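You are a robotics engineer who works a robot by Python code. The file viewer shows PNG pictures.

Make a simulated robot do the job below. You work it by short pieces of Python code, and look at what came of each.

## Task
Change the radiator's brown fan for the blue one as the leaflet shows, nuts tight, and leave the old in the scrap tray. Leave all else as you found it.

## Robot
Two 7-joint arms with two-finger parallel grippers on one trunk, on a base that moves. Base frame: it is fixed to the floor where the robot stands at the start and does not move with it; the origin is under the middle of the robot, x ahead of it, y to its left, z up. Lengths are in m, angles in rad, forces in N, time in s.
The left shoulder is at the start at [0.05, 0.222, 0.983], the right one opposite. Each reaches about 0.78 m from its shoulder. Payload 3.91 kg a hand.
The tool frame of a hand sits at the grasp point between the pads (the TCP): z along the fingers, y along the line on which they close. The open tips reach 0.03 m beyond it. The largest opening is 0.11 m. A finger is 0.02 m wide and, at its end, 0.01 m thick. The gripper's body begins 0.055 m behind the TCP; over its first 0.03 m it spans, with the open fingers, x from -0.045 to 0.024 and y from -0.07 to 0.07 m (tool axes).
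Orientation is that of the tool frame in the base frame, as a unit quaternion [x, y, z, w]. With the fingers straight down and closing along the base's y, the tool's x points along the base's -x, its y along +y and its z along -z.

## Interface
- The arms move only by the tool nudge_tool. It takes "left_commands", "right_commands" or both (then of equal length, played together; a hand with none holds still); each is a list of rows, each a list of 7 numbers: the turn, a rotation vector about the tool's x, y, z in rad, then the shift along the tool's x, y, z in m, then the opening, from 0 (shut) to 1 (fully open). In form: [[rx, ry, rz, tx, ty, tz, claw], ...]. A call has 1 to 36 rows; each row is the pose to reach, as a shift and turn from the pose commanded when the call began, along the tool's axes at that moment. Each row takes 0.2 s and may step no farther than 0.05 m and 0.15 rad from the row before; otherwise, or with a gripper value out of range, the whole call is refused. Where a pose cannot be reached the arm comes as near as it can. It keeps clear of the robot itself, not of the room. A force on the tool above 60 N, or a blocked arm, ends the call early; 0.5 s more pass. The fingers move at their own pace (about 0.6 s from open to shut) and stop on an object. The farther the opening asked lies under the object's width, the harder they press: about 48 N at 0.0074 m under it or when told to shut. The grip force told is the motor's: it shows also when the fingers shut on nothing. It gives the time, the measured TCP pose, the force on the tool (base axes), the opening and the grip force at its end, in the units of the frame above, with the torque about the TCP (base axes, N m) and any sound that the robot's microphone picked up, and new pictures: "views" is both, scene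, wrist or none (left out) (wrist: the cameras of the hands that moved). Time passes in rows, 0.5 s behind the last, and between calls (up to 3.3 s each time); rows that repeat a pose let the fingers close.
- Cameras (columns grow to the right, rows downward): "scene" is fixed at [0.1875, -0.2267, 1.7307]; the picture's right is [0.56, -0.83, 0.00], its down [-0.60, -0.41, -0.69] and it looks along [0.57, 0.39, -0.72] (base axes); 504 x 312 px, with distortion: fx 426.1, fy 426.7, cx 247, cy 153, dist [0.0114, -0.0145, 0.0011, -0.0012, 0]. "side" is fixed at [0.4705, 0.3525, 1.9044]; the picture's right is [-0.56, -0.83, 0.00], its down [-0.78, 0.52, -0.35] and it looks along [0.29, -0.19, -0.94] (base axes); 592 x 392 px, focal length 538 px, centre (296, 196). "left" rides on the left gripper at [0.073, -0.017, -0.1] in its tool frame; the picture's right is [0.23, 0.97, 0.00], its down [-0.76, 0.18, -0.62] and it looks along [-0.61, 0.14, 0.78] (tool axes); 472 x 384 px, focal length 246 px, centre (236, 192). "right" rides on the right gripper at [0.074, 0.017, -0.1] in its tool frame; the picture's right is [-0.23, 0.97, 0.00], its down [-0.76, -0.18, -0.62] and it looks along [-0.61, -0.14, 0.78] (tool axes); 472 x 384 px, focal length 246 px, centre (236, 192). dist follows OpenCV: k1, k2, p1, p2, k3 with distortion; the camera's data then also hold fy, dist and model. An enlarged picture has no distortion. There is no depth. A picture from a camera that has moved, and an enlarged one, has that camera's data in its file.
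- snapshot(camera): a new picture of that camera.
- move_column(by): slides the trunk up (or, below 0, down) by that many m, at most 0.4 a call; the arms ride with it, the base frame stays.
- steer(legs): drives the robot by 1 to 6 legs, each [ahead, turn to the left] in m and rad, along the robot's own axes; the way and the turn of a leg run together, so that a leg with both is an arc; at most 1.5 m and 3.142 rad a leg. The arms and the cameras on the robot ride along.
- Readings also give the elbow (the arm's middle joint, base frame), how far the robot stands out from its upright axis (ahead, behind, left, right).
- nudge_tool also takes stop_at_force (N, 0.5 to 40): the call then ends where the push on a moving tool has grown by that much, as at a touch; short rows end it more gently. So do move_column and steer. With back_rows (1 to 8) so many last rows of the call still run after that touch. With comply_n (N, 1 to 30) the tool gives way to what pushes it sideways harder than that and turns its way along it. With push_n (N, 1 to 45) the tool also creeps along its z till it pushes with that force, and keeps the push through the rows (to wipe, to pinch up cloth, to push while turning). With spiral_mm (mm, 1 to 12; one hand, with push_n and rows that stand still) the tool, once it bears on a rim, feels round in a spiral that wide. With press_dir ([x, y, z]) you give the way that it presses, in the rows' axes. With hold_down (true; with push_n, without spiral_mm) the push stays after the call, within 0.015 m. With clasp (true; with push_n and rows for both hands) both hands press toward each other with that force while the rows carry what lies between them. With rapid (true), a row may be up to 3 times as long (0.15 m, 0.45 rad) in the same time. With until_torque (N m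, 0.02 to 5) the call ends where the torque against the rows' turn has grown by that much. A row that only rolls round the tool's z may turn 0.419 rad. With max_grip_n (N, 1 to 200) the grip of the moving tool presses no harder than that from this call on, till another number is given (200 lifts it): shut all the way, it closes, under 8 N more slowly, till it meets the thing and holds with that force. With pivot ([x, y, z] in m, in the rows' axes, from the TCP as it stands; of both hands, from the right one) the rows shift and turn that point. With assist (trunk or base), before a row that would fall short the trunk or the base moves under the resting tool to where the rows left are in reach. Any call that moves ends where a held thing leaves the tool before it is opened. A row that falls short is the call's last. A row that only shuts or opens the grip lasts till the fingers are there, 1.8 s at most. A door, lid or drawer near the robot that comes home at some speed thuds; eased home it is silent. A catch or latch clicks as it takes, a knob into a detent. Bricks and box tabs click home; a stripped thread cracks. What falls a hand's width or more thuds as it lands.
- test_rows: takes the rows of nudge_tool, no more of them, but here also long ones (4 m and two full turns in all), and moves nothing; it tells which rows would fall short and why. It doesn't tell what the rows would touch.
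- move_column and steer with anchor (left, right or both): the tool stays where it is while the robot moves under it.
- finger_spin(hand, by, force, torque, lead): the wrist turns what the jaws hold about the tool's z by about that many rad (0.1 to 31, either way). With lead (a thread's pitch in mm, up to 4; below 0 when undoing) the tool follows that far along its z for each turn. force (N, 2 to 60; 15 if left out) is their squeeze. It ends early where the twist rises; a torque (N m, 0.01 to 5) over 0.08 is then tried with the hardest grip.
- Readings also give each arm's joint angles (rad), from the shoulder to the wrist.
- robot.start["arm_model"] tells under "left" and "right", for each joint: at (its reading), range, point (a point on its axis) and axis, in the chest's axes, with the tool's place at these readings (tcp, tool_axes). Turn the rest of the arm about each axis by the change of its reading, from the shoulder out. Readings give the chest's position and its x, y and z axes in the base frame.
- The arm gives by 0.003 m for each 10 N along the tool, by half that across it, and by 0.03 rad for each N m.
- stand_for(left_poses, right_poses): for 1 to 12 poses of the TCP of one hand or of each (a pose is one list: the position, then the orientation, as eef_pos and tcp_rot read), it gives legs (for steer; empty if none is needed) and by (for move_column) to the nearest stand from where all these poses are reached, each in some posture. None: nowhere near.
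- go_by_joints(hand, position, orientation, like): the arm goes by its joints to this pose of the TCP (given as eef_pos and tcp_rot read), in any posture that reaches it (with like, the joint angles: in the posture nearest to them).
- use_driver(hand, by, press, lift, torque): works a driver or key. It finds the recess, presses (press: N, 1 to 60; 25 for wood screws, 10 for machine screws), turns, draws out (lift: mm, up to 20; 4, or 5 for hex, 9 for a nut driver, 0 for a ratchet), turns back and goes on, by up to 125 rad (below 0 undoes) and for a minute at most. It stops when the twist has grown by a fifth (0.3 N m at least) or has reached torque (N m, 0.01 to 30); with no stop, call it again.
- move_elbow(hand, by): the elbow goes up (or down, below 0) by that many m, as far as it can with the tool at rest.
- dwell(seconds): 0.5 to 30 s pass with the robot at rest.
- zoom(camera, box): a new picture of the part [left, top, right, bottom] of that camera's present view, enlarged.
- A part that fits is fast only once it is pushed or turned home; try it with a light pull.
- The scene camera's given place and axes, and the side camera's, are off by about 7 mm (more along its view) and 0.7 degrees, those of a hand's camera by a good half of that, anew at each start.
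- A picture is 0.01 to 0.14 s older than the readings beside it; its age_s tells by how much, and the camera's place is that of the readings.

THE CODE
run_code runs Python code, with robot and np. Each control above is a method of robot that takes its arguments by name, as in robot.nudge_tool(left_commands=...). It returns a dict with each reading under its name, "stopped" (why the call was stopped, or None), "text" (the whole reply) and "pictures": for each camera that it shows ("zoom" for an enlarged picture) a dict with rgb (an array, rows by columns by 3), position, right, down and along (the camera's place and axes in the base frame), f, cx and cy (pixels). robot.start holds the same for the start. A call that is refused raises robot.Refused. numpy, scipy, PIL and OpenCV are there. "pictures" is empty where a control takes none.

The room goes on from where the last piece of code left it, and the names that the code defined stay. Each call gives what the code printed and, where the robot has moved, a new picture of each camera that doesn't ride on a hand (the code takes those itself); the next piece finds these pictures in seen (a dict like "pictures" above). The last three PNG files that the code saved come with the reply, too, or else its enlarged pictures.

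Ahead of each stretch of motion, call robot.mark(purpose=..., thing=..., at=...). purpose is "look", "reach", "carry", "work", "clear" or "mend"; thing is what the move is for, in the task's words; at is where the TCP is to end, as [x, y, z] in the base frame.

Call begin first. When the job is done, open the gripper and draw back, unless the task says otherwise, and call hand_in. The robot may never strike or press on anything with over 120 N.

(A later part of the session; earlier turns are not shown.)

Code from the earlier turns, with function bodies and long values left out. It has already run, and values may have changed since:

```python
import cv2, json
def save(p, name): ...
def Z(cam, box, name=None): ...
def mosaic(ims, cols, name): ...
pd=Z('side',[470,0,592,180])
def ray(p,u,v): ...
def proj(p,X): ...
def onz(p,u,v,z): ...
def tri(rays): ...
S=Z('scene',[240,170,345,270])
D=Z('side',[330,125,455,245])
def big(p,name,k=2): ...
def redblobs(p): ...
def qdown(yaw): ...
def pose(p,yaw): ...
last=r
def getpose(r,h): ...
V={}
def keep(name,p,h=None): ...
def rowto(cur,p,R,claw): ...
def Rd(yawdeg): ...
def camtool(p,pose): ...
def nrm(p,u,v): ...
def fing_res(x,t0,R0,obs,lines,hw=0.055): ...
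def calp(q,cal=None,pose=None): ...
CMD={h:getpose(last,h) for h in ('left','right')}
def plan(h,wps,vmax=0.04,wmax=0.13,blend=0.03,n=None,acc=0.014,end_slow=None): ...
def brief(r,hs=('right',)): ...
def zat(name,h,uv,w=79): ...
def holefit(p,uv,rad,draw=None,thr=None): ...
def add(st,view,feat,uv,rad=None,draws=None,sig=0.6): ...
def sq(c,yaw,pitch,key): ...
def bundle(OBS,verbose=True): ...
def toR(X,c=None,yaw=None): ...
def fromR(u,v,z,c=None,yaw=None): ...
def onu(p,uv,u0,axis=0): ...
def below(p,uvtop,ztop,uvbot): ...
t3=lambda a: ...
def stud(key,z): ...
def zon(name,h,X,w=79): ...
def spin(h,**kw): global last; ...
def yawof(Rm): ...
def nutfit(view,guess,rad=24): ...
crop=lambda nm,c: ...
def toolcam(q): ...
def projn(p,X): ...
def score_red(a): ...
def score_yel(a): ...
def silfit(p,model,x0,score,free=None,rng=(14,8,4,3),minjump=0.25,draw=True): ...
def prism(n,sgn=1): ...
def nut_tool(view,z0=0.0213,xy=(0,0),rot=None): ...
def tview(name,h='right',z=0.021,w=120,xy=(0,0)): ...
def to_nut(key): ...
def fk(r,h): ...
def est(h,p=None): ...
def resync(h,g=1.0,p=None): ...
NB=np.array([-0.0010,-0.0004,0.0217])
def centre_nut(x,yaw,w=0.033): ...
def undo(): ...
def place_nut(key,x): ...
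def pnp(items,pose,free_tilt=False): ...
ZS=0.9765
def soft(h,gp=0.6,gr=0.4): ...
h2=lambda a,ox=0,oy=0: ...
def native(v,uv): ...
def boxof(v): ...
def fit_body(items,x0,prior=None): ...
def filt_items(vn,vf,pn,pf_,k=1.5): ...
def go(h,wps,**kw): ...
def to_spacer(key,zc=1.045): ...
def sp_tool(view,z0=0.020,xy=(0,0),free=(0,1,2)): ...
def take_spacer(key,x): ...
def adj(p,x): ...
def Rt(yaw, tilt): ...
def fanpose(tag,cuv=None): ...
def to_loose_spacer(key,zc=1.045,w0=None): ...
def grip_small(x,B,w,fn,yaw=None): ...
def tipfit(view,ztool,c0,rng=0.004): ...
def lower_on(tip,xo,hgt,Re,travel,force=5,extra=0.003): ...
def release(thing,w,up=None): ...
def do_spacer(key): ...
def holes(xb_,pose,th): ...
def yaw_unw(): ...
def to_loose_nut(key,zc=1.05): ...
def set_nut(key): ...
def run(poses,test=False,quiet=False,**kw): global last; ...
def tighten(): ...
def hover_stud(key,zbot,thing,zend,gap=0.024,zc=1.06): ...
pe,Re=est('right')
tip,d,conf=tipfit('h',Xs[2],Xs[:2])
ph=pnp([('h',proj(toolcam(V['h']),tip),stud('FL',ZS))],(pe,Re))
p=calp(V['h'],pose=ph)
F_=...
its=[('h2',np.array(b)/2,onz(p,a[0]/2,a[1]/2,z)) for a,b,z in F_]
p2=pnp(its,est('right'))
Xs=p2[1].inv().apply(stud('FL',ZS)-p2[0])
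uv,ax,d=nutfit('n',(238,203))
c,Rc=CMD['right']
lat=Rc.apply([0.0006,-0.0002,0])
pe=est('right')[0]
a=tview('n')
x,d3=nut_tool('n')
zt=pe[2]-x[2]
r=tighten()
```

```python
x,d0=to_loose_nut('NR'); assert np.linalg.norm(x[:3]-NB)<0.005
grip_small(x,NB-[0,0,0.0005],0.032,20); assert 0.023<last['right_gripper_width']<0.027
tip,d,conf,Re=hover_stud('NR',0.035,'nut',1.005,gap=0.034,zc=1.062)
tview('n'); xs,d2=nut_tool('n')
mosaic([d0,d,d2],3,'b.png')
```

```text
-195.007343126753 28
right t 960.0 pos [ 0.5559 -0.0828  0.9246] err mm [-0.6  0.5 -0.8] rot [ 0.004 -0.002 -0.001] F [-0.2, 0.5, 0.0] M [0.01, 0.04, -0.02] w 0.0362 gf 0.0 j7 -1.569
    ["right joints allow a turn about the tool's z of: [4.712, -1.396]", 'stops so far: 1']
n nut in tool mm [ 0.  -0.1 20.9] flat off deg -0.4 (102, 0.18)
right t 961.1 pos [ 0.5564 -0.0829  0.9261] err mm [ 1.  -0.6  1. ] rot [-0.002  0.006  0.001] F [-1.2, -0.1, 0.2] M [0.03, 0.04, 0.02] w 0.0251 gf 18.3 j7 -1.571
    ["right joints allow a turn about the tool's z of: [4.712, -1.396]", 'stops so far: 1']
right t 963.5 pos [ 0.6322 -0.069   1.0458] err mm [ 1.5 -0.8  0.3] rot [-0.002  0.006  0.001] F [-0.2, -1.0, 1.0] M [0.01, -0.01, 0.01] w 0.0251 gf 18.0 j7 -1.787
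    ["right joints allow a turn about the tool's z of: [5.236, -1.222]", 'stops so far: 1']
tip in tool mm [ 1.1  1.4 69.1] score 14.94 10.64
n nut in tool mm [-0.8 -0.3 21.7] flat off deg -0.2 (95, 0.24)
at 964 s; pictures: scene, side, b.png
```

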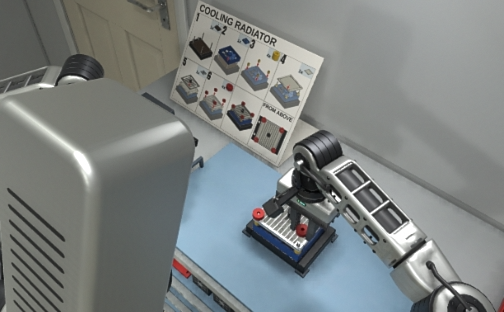

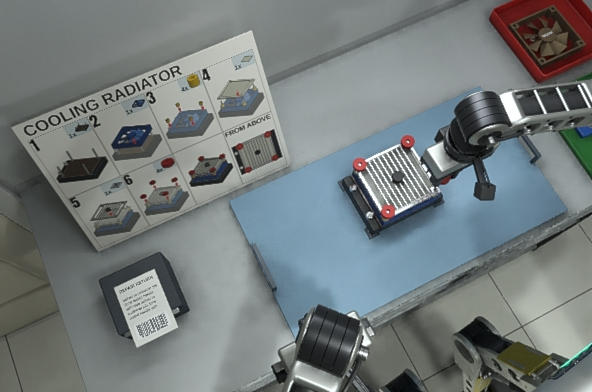

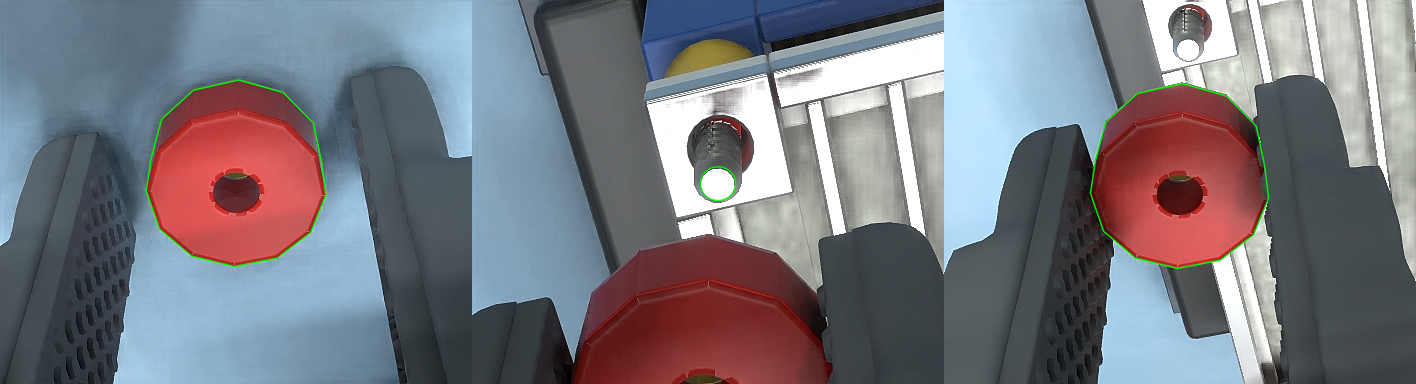

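```python
short=lower_on(tip,xs,0.014,Re,0.0064,force=5,extra=0.003)
a=tview('n'); x,d3=nut_tool('n'); zt=est('right')[0][2]-x[2]; print('nut top z',zt); big(a,'a.png',2)
if abs(zt-0.984)<0.0015:
    r=tighten()
```

```text
lateral mm [-1.84  1.89  0.  ] gap 33.5
right t 965.9 pos [ 0.6286 -0.0658  1.0112] err mm [0. 0. 0.] rot [0. 0. 0.] F [-0.5, 0.1, -0.1] M [0.01, -0.01, 0.02] w 0.0251 gf 18.3 j7 -1.77
    ["right joints allow a turn about the tool's z of: [4.712, -1.222]", 'stops so far: 1', "stopped in row 9 (right hand): the force on the tool changed by as much as was asked; the commanded pose now lies on the row's line, as far along as the tool got"]
short of seat mm 5.6
n nut in tool mm [-0.8 -0.3 21.7] flat off deg -0.3 (92, 0.21)
nut top z 0.989677279295571
at 966 s; pictures: scene, side, a.png
```

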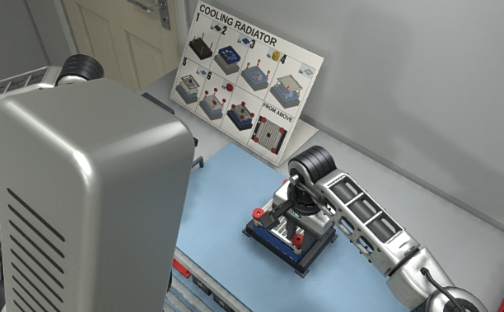

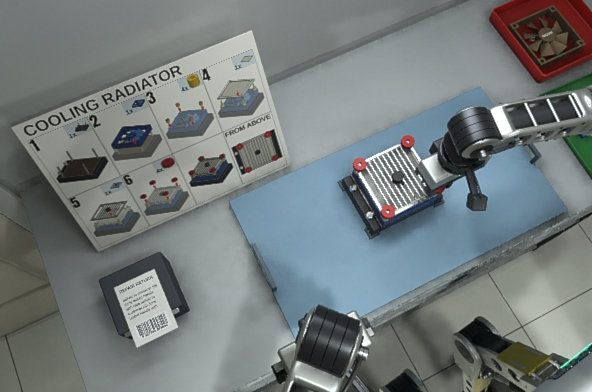

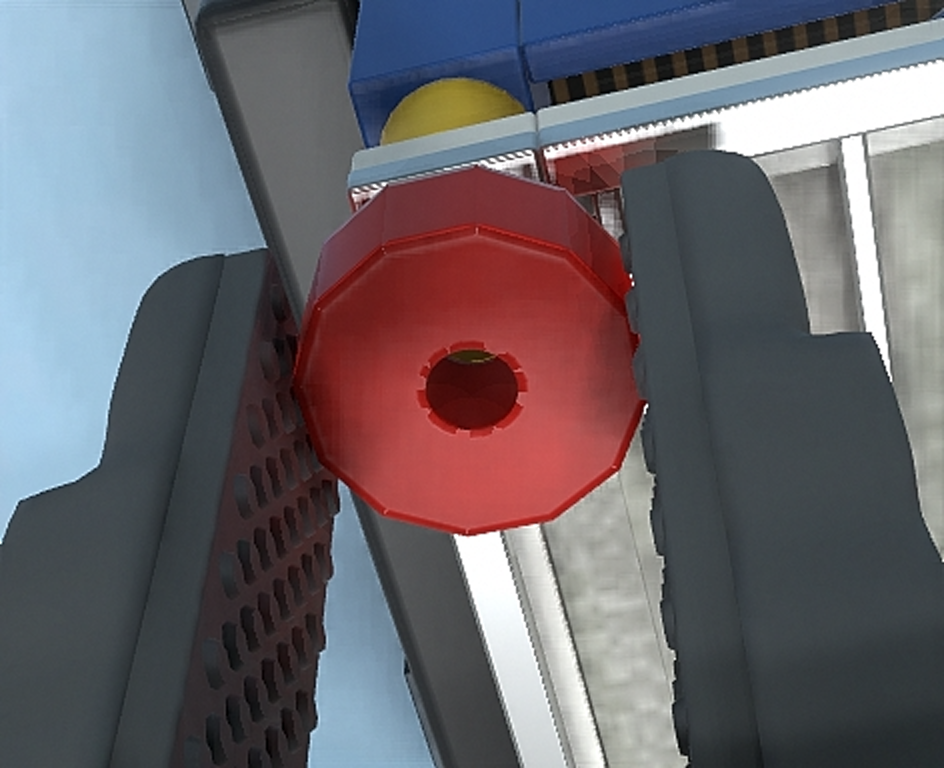

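```python
a=zat('h2','right',(232,108)); mosaic([cv2.resize(V[k]['rgb'],None,fx=2,fy=2,interpolation=cv2.INTER_CUBIC) for k in ('h','h2')],2,'b.png')
```

```text
at 966 s; pictures: b.png
```

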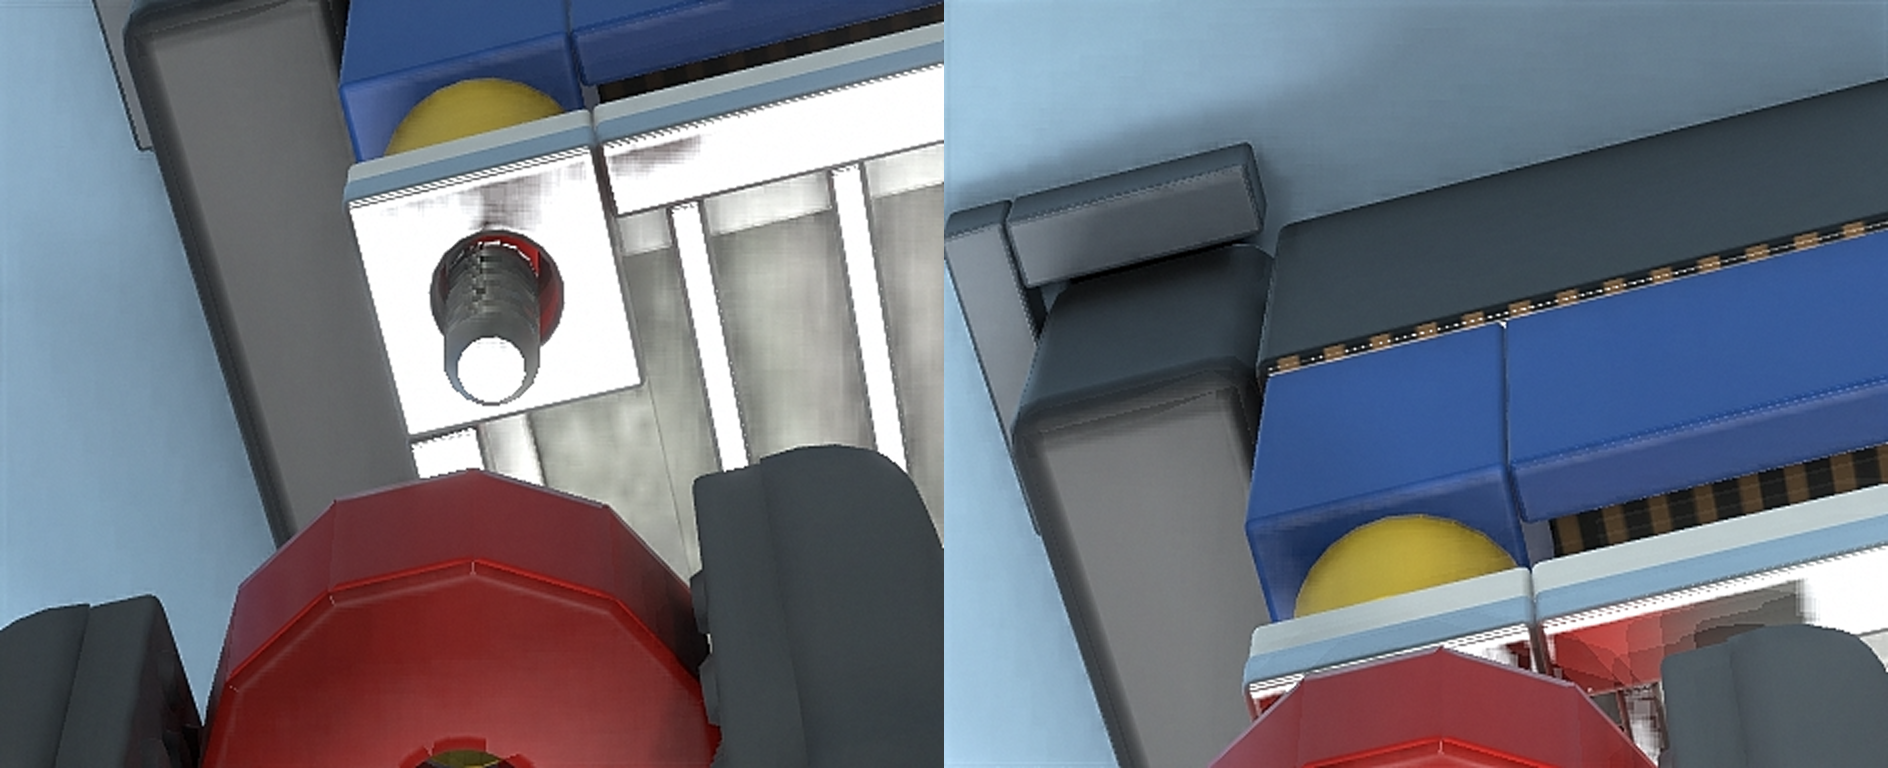

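```python
ph=pnp([('h',proj(toolcam(V['h']),tip),stud('NR',ZS))],(np.array([0.6315,-0.0686,1.0456]),Re))
p=calp(V['h'],pose=ph)
F_=[((340,88),(1246-944,524),0.946),((570,33),(1508-944,465),0.946),((593,108),(1531-944,566),0.9578),((349,167),(1253-944,627),0.9578),((597,146),(1537-944,626),0.9668),((346,205),(1247-944,690),0.9668),((138,149),(1034-944,531),0.898)]
its=[('h2',np.array(b)/2,onz(p,a[0]/2,a[1]/2,z)) for a,b,z in F_]
p2=pnp(its,est('right'))
Xs=p2[1].inv().apply(stud('NR',ZS)-p2[0]); print('stud in tool',Xs*1000,'nut',x[:3]*1000,'tcp',p2[0],ph[0],CMD['right'][0])
```

```text
pnp shift mm [ 0.36 -0.9   0.27] rot [-0. -0.  0.] res [-0.  0.]
pnp shift mm [-0.15 -0.2   0.29] rot [-0.0006 -0.0029  0.0014] res [-0.4  0.5 -0.1  0.2  1.4 -0.  -0.2  1.9 -0.4 -1.3 -0.5 -1.5  0.3  0.4]
stud in tool [-2.193  -1.7526 35.1279] nut [-0.826  -0.3374 21.6633] tcp [ 0.6288 -0.0661  1.0116] [ 0.6319 -0.0695  1.0459] [ 0.6294 -0.0666  1.0113]
at 966 s; pictures: none, as the robot has not moved
```

```python
c,Rc=CMD['right']; lat=Rc.apply([-0.00137,-0.00141,0])*0.75; lat[2]=0
r=run({'right':[(c+lat+[0,0,0.0002],Rc,0.0)]})
keep('h3',Z('right',boxof('h2')),'right')
def track(va,vb,pts,w=22):
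    A_=cv2.cvtColor(V[va]['rgb'],cv2.COLOR_RGB2GRAY);B_=cv2.cvtColor(V[vb]['rgb'],cv2.COLOR_RGB2GRAY)
    q,st,er=cv2.calcOpticalFlowPyrLK(A_,B_,np.array(pts,np.float32),None,winSize=(w,w),maxLevel=3); return q
pts=[i[1] for i in its]; q=track('h2','h3',pts); print(q-np.array(pts))
its3=[('h3',q[k],its[k][2]) for k in (0,1,2,3)]
p3=pnp(its3,est('right')); Xs=p3[1].inv().apply(stud('NR',ZS)-p3[0]); print('stud in tool',Xs*1000,'nut',x[:3]*1000)
big(V['h3'],'a.png',2)
```

```text
right t 966.4 pos [ 0.6326 -0.0676  1.0096] err mm [ 2.3  0.2 -1.9] rot [-0.001  0.004  0.   ] F [-0.5, -0.2, -0.3] M [0.02, 0.01, 0.01] w 0.0251 gf 17.9 j7 -1.775
    ["right joints allow a turn about the tool's z of: [4.712, -1.222]", 'stops so far: 1']
[[  9.335   -9.931 ]
 [ 10.8592 -10.6504]
 [ 11.4778 -10.6918]
 [  9.6429 -10.0213]
 [ 12.4396 -10.894 ]
 [ 10.4251 -10.4578]
 [  6.4796  -7.6974]]
pnp shift mm [-1.59 -0.45  1.42] rot [-0.0007  0.0001  0.0007] res [-0.1  0.  -0.7  0.1  0.6 -0.9  0.1  0.8]
stud in tool [-1.0295 -0.3184 34.8373] nut [-0.826  -0.3374 21.6633]
at 966 s; pictures: scene, side, a.png
```

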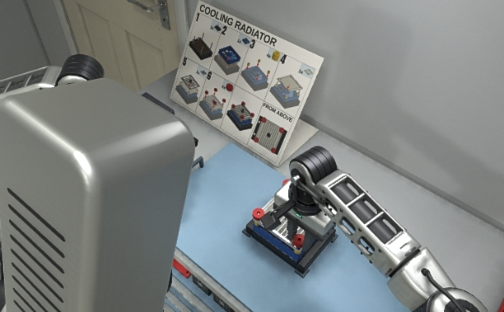

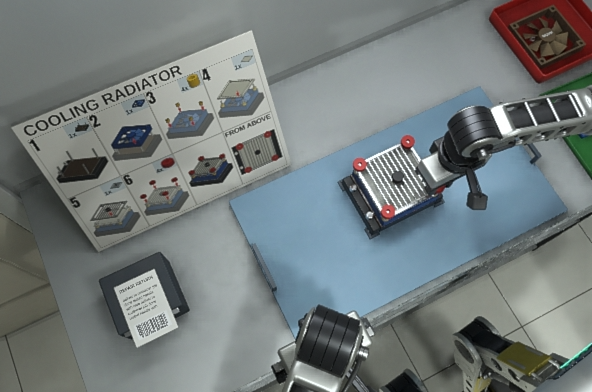

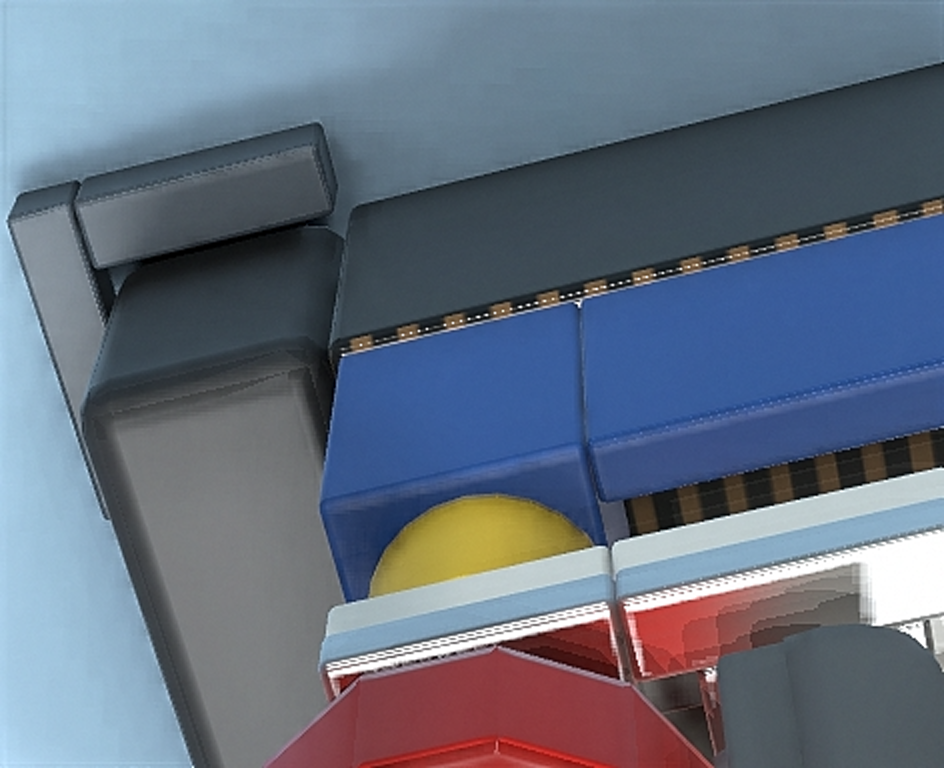

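```python
c,Rc=CMD['right']
r=run({'right':[(c-[0,0,d],Rc,0.0) for d in (0.002,0.004,0.0055,0.007,0.008,0.009)]},stop_at_force=5)
pe=est('right')[0]
if r['stopped']: CMD['right']=(np.r_[c[:2],pe[2]],Rc)
a=tview('n'); x,d3=nut_tool('n'); zt=pe[2]-x[2]; print('nut top z',zt); big(a,'a.png',2)
if abs(zt-0.984)<0.0015:
    r=tighten()
```

```text
right t 968.0 pos [ 0.6308 -0.0682  1.0059] err mm [0. 0. 0.] rot [0. 0. 0.] F [-1.0, 1.1, -0.1] M [0.04, -0.01, -0.03] w 0.0251 gf 18.4 j7 -1.777
    ["right joints allow a turn about the tool's z of: [4.712, -1.222]", 'stops so far: 1', "stopped in row 6 (right hand): the force on the tool changed by as much as was asked; the commanded pose now lies on the row's line, as far along as the tool got"]
n nut in tool mm [-0.9 -0.4 21.8] flat off deg 0.2 (89, 0.26)
nut top z 0.9841920798640557
moved mm [-1.2 -0.2 -3.3] yaw 102.8
right t 1026.3 pos [ 0.6291 -0.068   1.0027] err mm [0. 0. 0.] rot [0. 0. 0.] F [0.3, 0.2, 0.1] M [0.03, -0.01, -0.02] w 0.0394 gf 0.0 j7 2.594
    ['stops so far: 1', 'fingers rolled: 20.071', 'strokes: 7', 'right_mean force: [-0.08, 0.1, 0.07]']
moved mm [ 0.   0.  -0.5] yaw 167.7
right t 1059.4 pos [ 0.6291 -0.068   1.0022] err mm [0. 0. 0.] rot [0. 0. 0.] F [0.1, 0.9, 0.7] M [0.0, 0.0, 0.04] w 0.0392 gf 0.2 j7 1.457
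    ['stops so far: 1', 'fingers rolled: 5.655', 'strokes: 4', 'stopped: the twist at the wrist rose to the torque asked for', 'right_mean force: [0.18, -0.03, -0.22]']
n nut in tool mm [-1.3 -0.3 22.5] flat off deg -7.0 (95, 0.24)
nut top z 0.979092786774909 the twist at the wrist rose to the torque asked for
at 1059 s; pictures: scene, side, a.png
```

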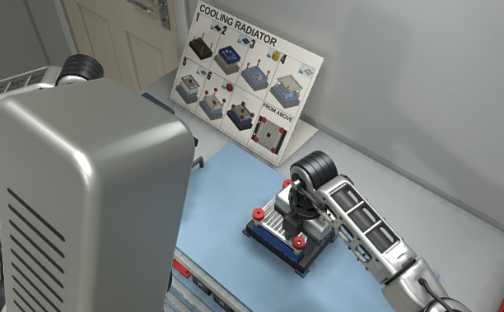

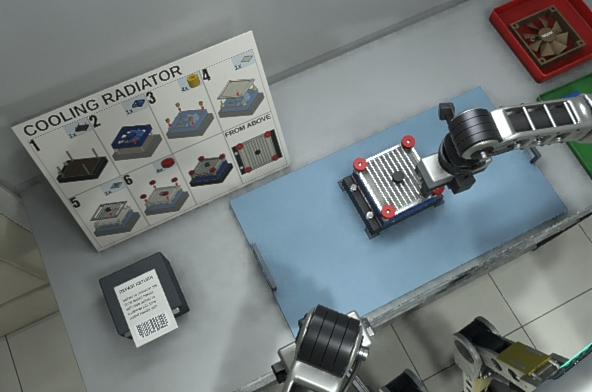

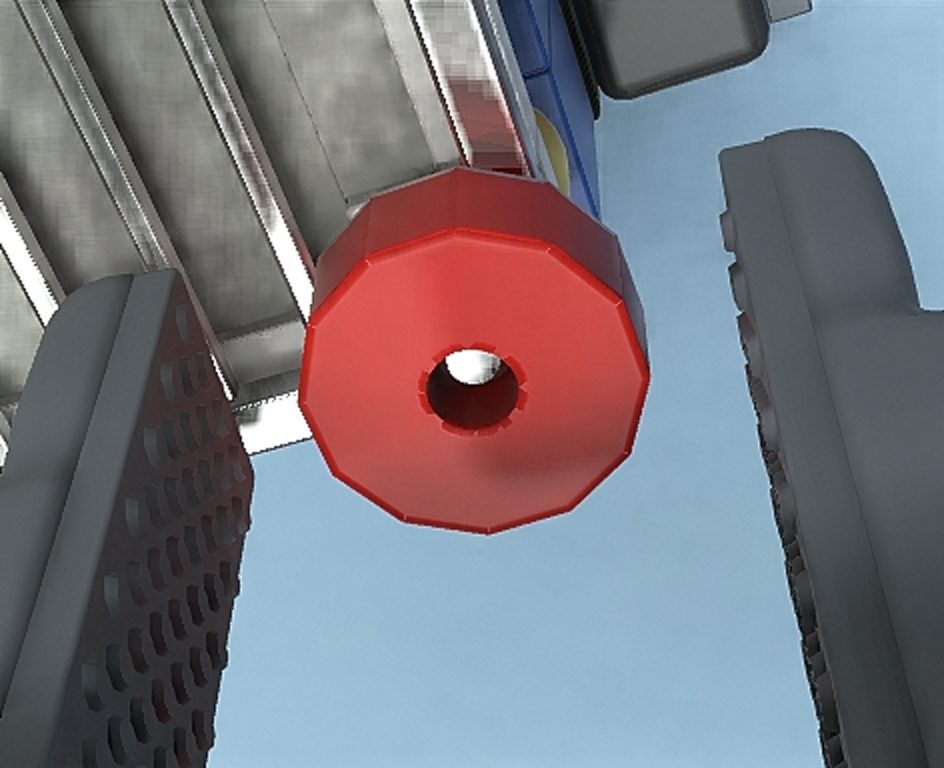

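```python
soft('right',0.5,0.5); c,Rc=CMD['right']; t=np.array([0.52,-0.22,1.15])
robot.mark(purpose='clear',thing='radiator',at=list(t))
go('right',[([c[0],c[1],1.075],None,0.042),(t,None,0.11)],end_slow=0.012,blend=0.03)
Sf=Z('scene',[240,170,345,270]); Df=Z('side',[330,125,455,245]); Ef=Z('side',[470,0,592,180])
mosaic([Sf['rgb'],S['rgb'],Df['rgb'],D['rgb']],2,'a.png')
mosaic([Ef['rgb'],pd['rgb']],2,'b.png')
big(robot.snapshot(camera='side')['pictures']['side'],'c.png',2)
for p,q in ((Sf,S),(Df,D)):
    print([np.round(np.array(b[:2],float),1).tolist() for b in redblobs(p)]);print([np.round(np.array(b[:2],float),1).tolist() for b in redblobs(q)])
```

```text
right t 1061.8 pos [ 0.5195 -0.2198  1.1527] err mm [-0.5  0.2  2.7] rot [-0.    -0.006 -0.   ] F [0.0, -1.1, -0.3] M [0.01, -0.01, -0.01] w 0.1074 gf 0.0 j7 1.375
    ["right joints allow a turn about the tool's z of: [1.745, -4.363]", 'stops so far: 1']
[[238.7, 44.4], [362.6, 124.4], [144.8, 136.0], [271.1, 226.1]]
[[238.7, 43.9], [362.4, 124.8], [144.5, 136.2], [270.7, 226.0]]
[[347.8, 53.4], [190.4, 127.1], [443.0, 203.0], [281.9, 281.5]]
[[347.1, 53.1], [189.4, 126.6], [441.8, 202.9], [280.7, 281.3]]
at 1062 s; pictures: scene, side, a.png, b.png, c.png
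```

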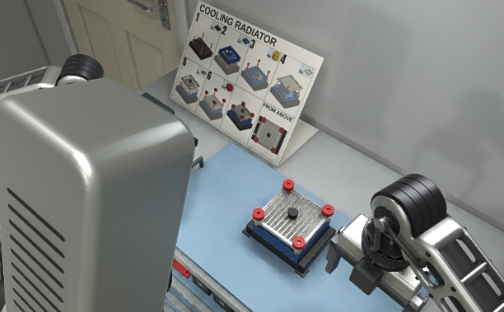

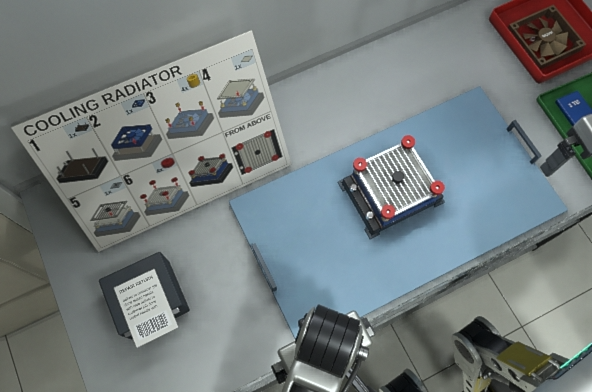

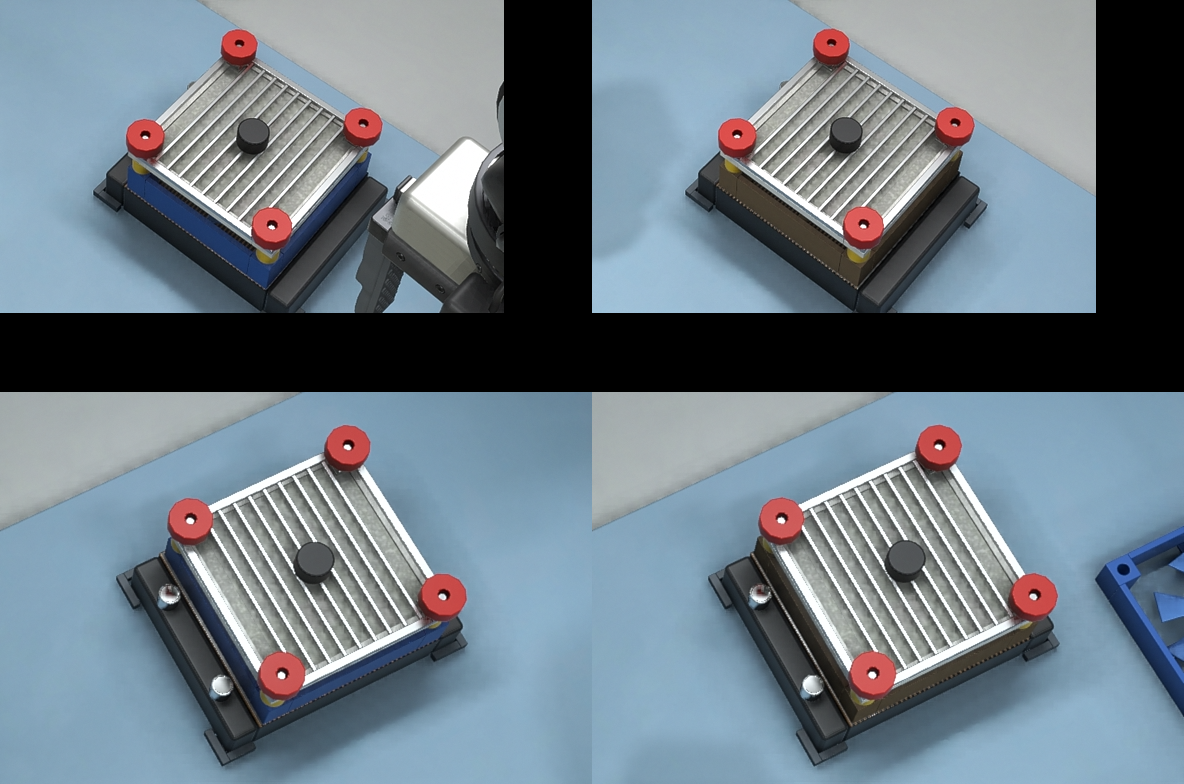

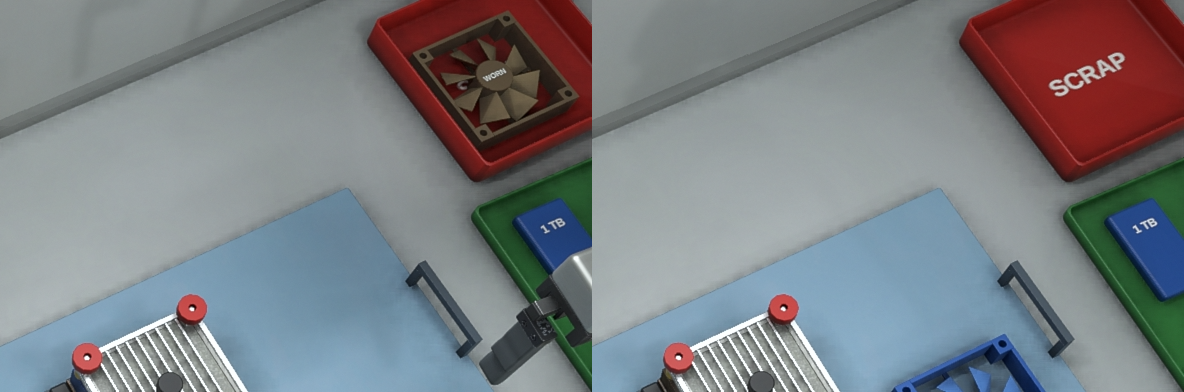

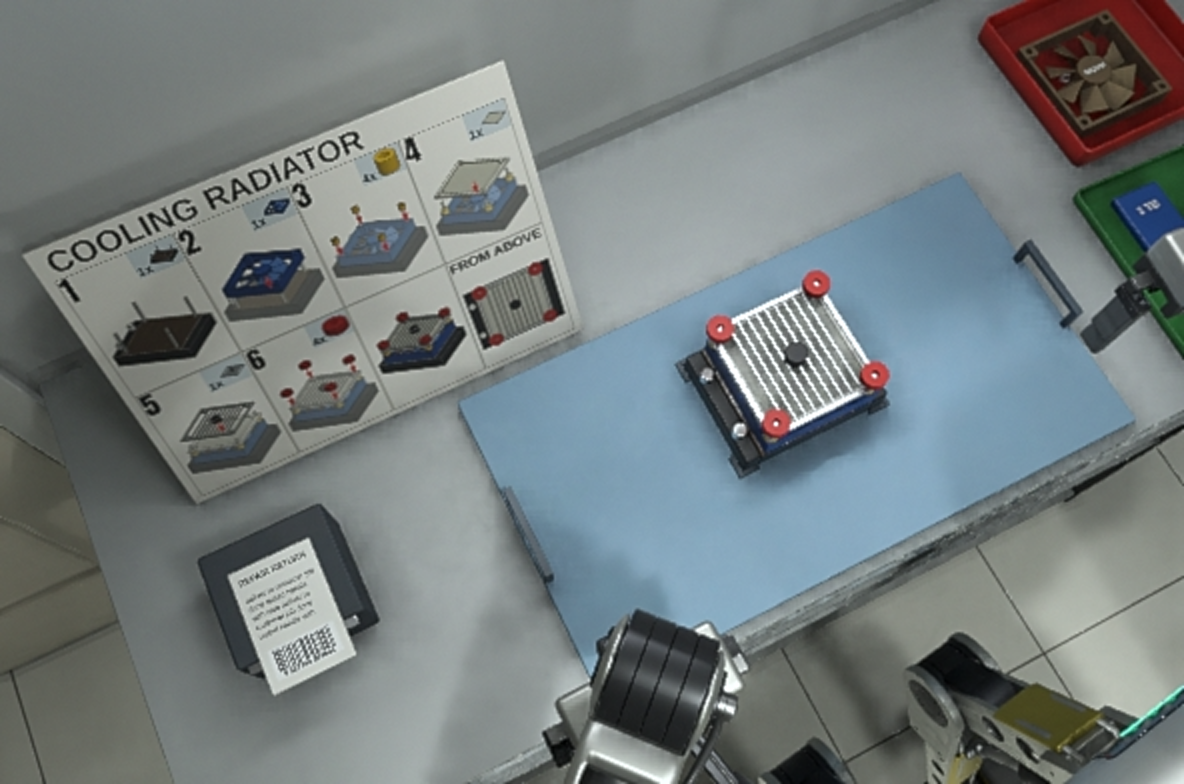

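Request:
hand_in()

```text
Handed in.
```

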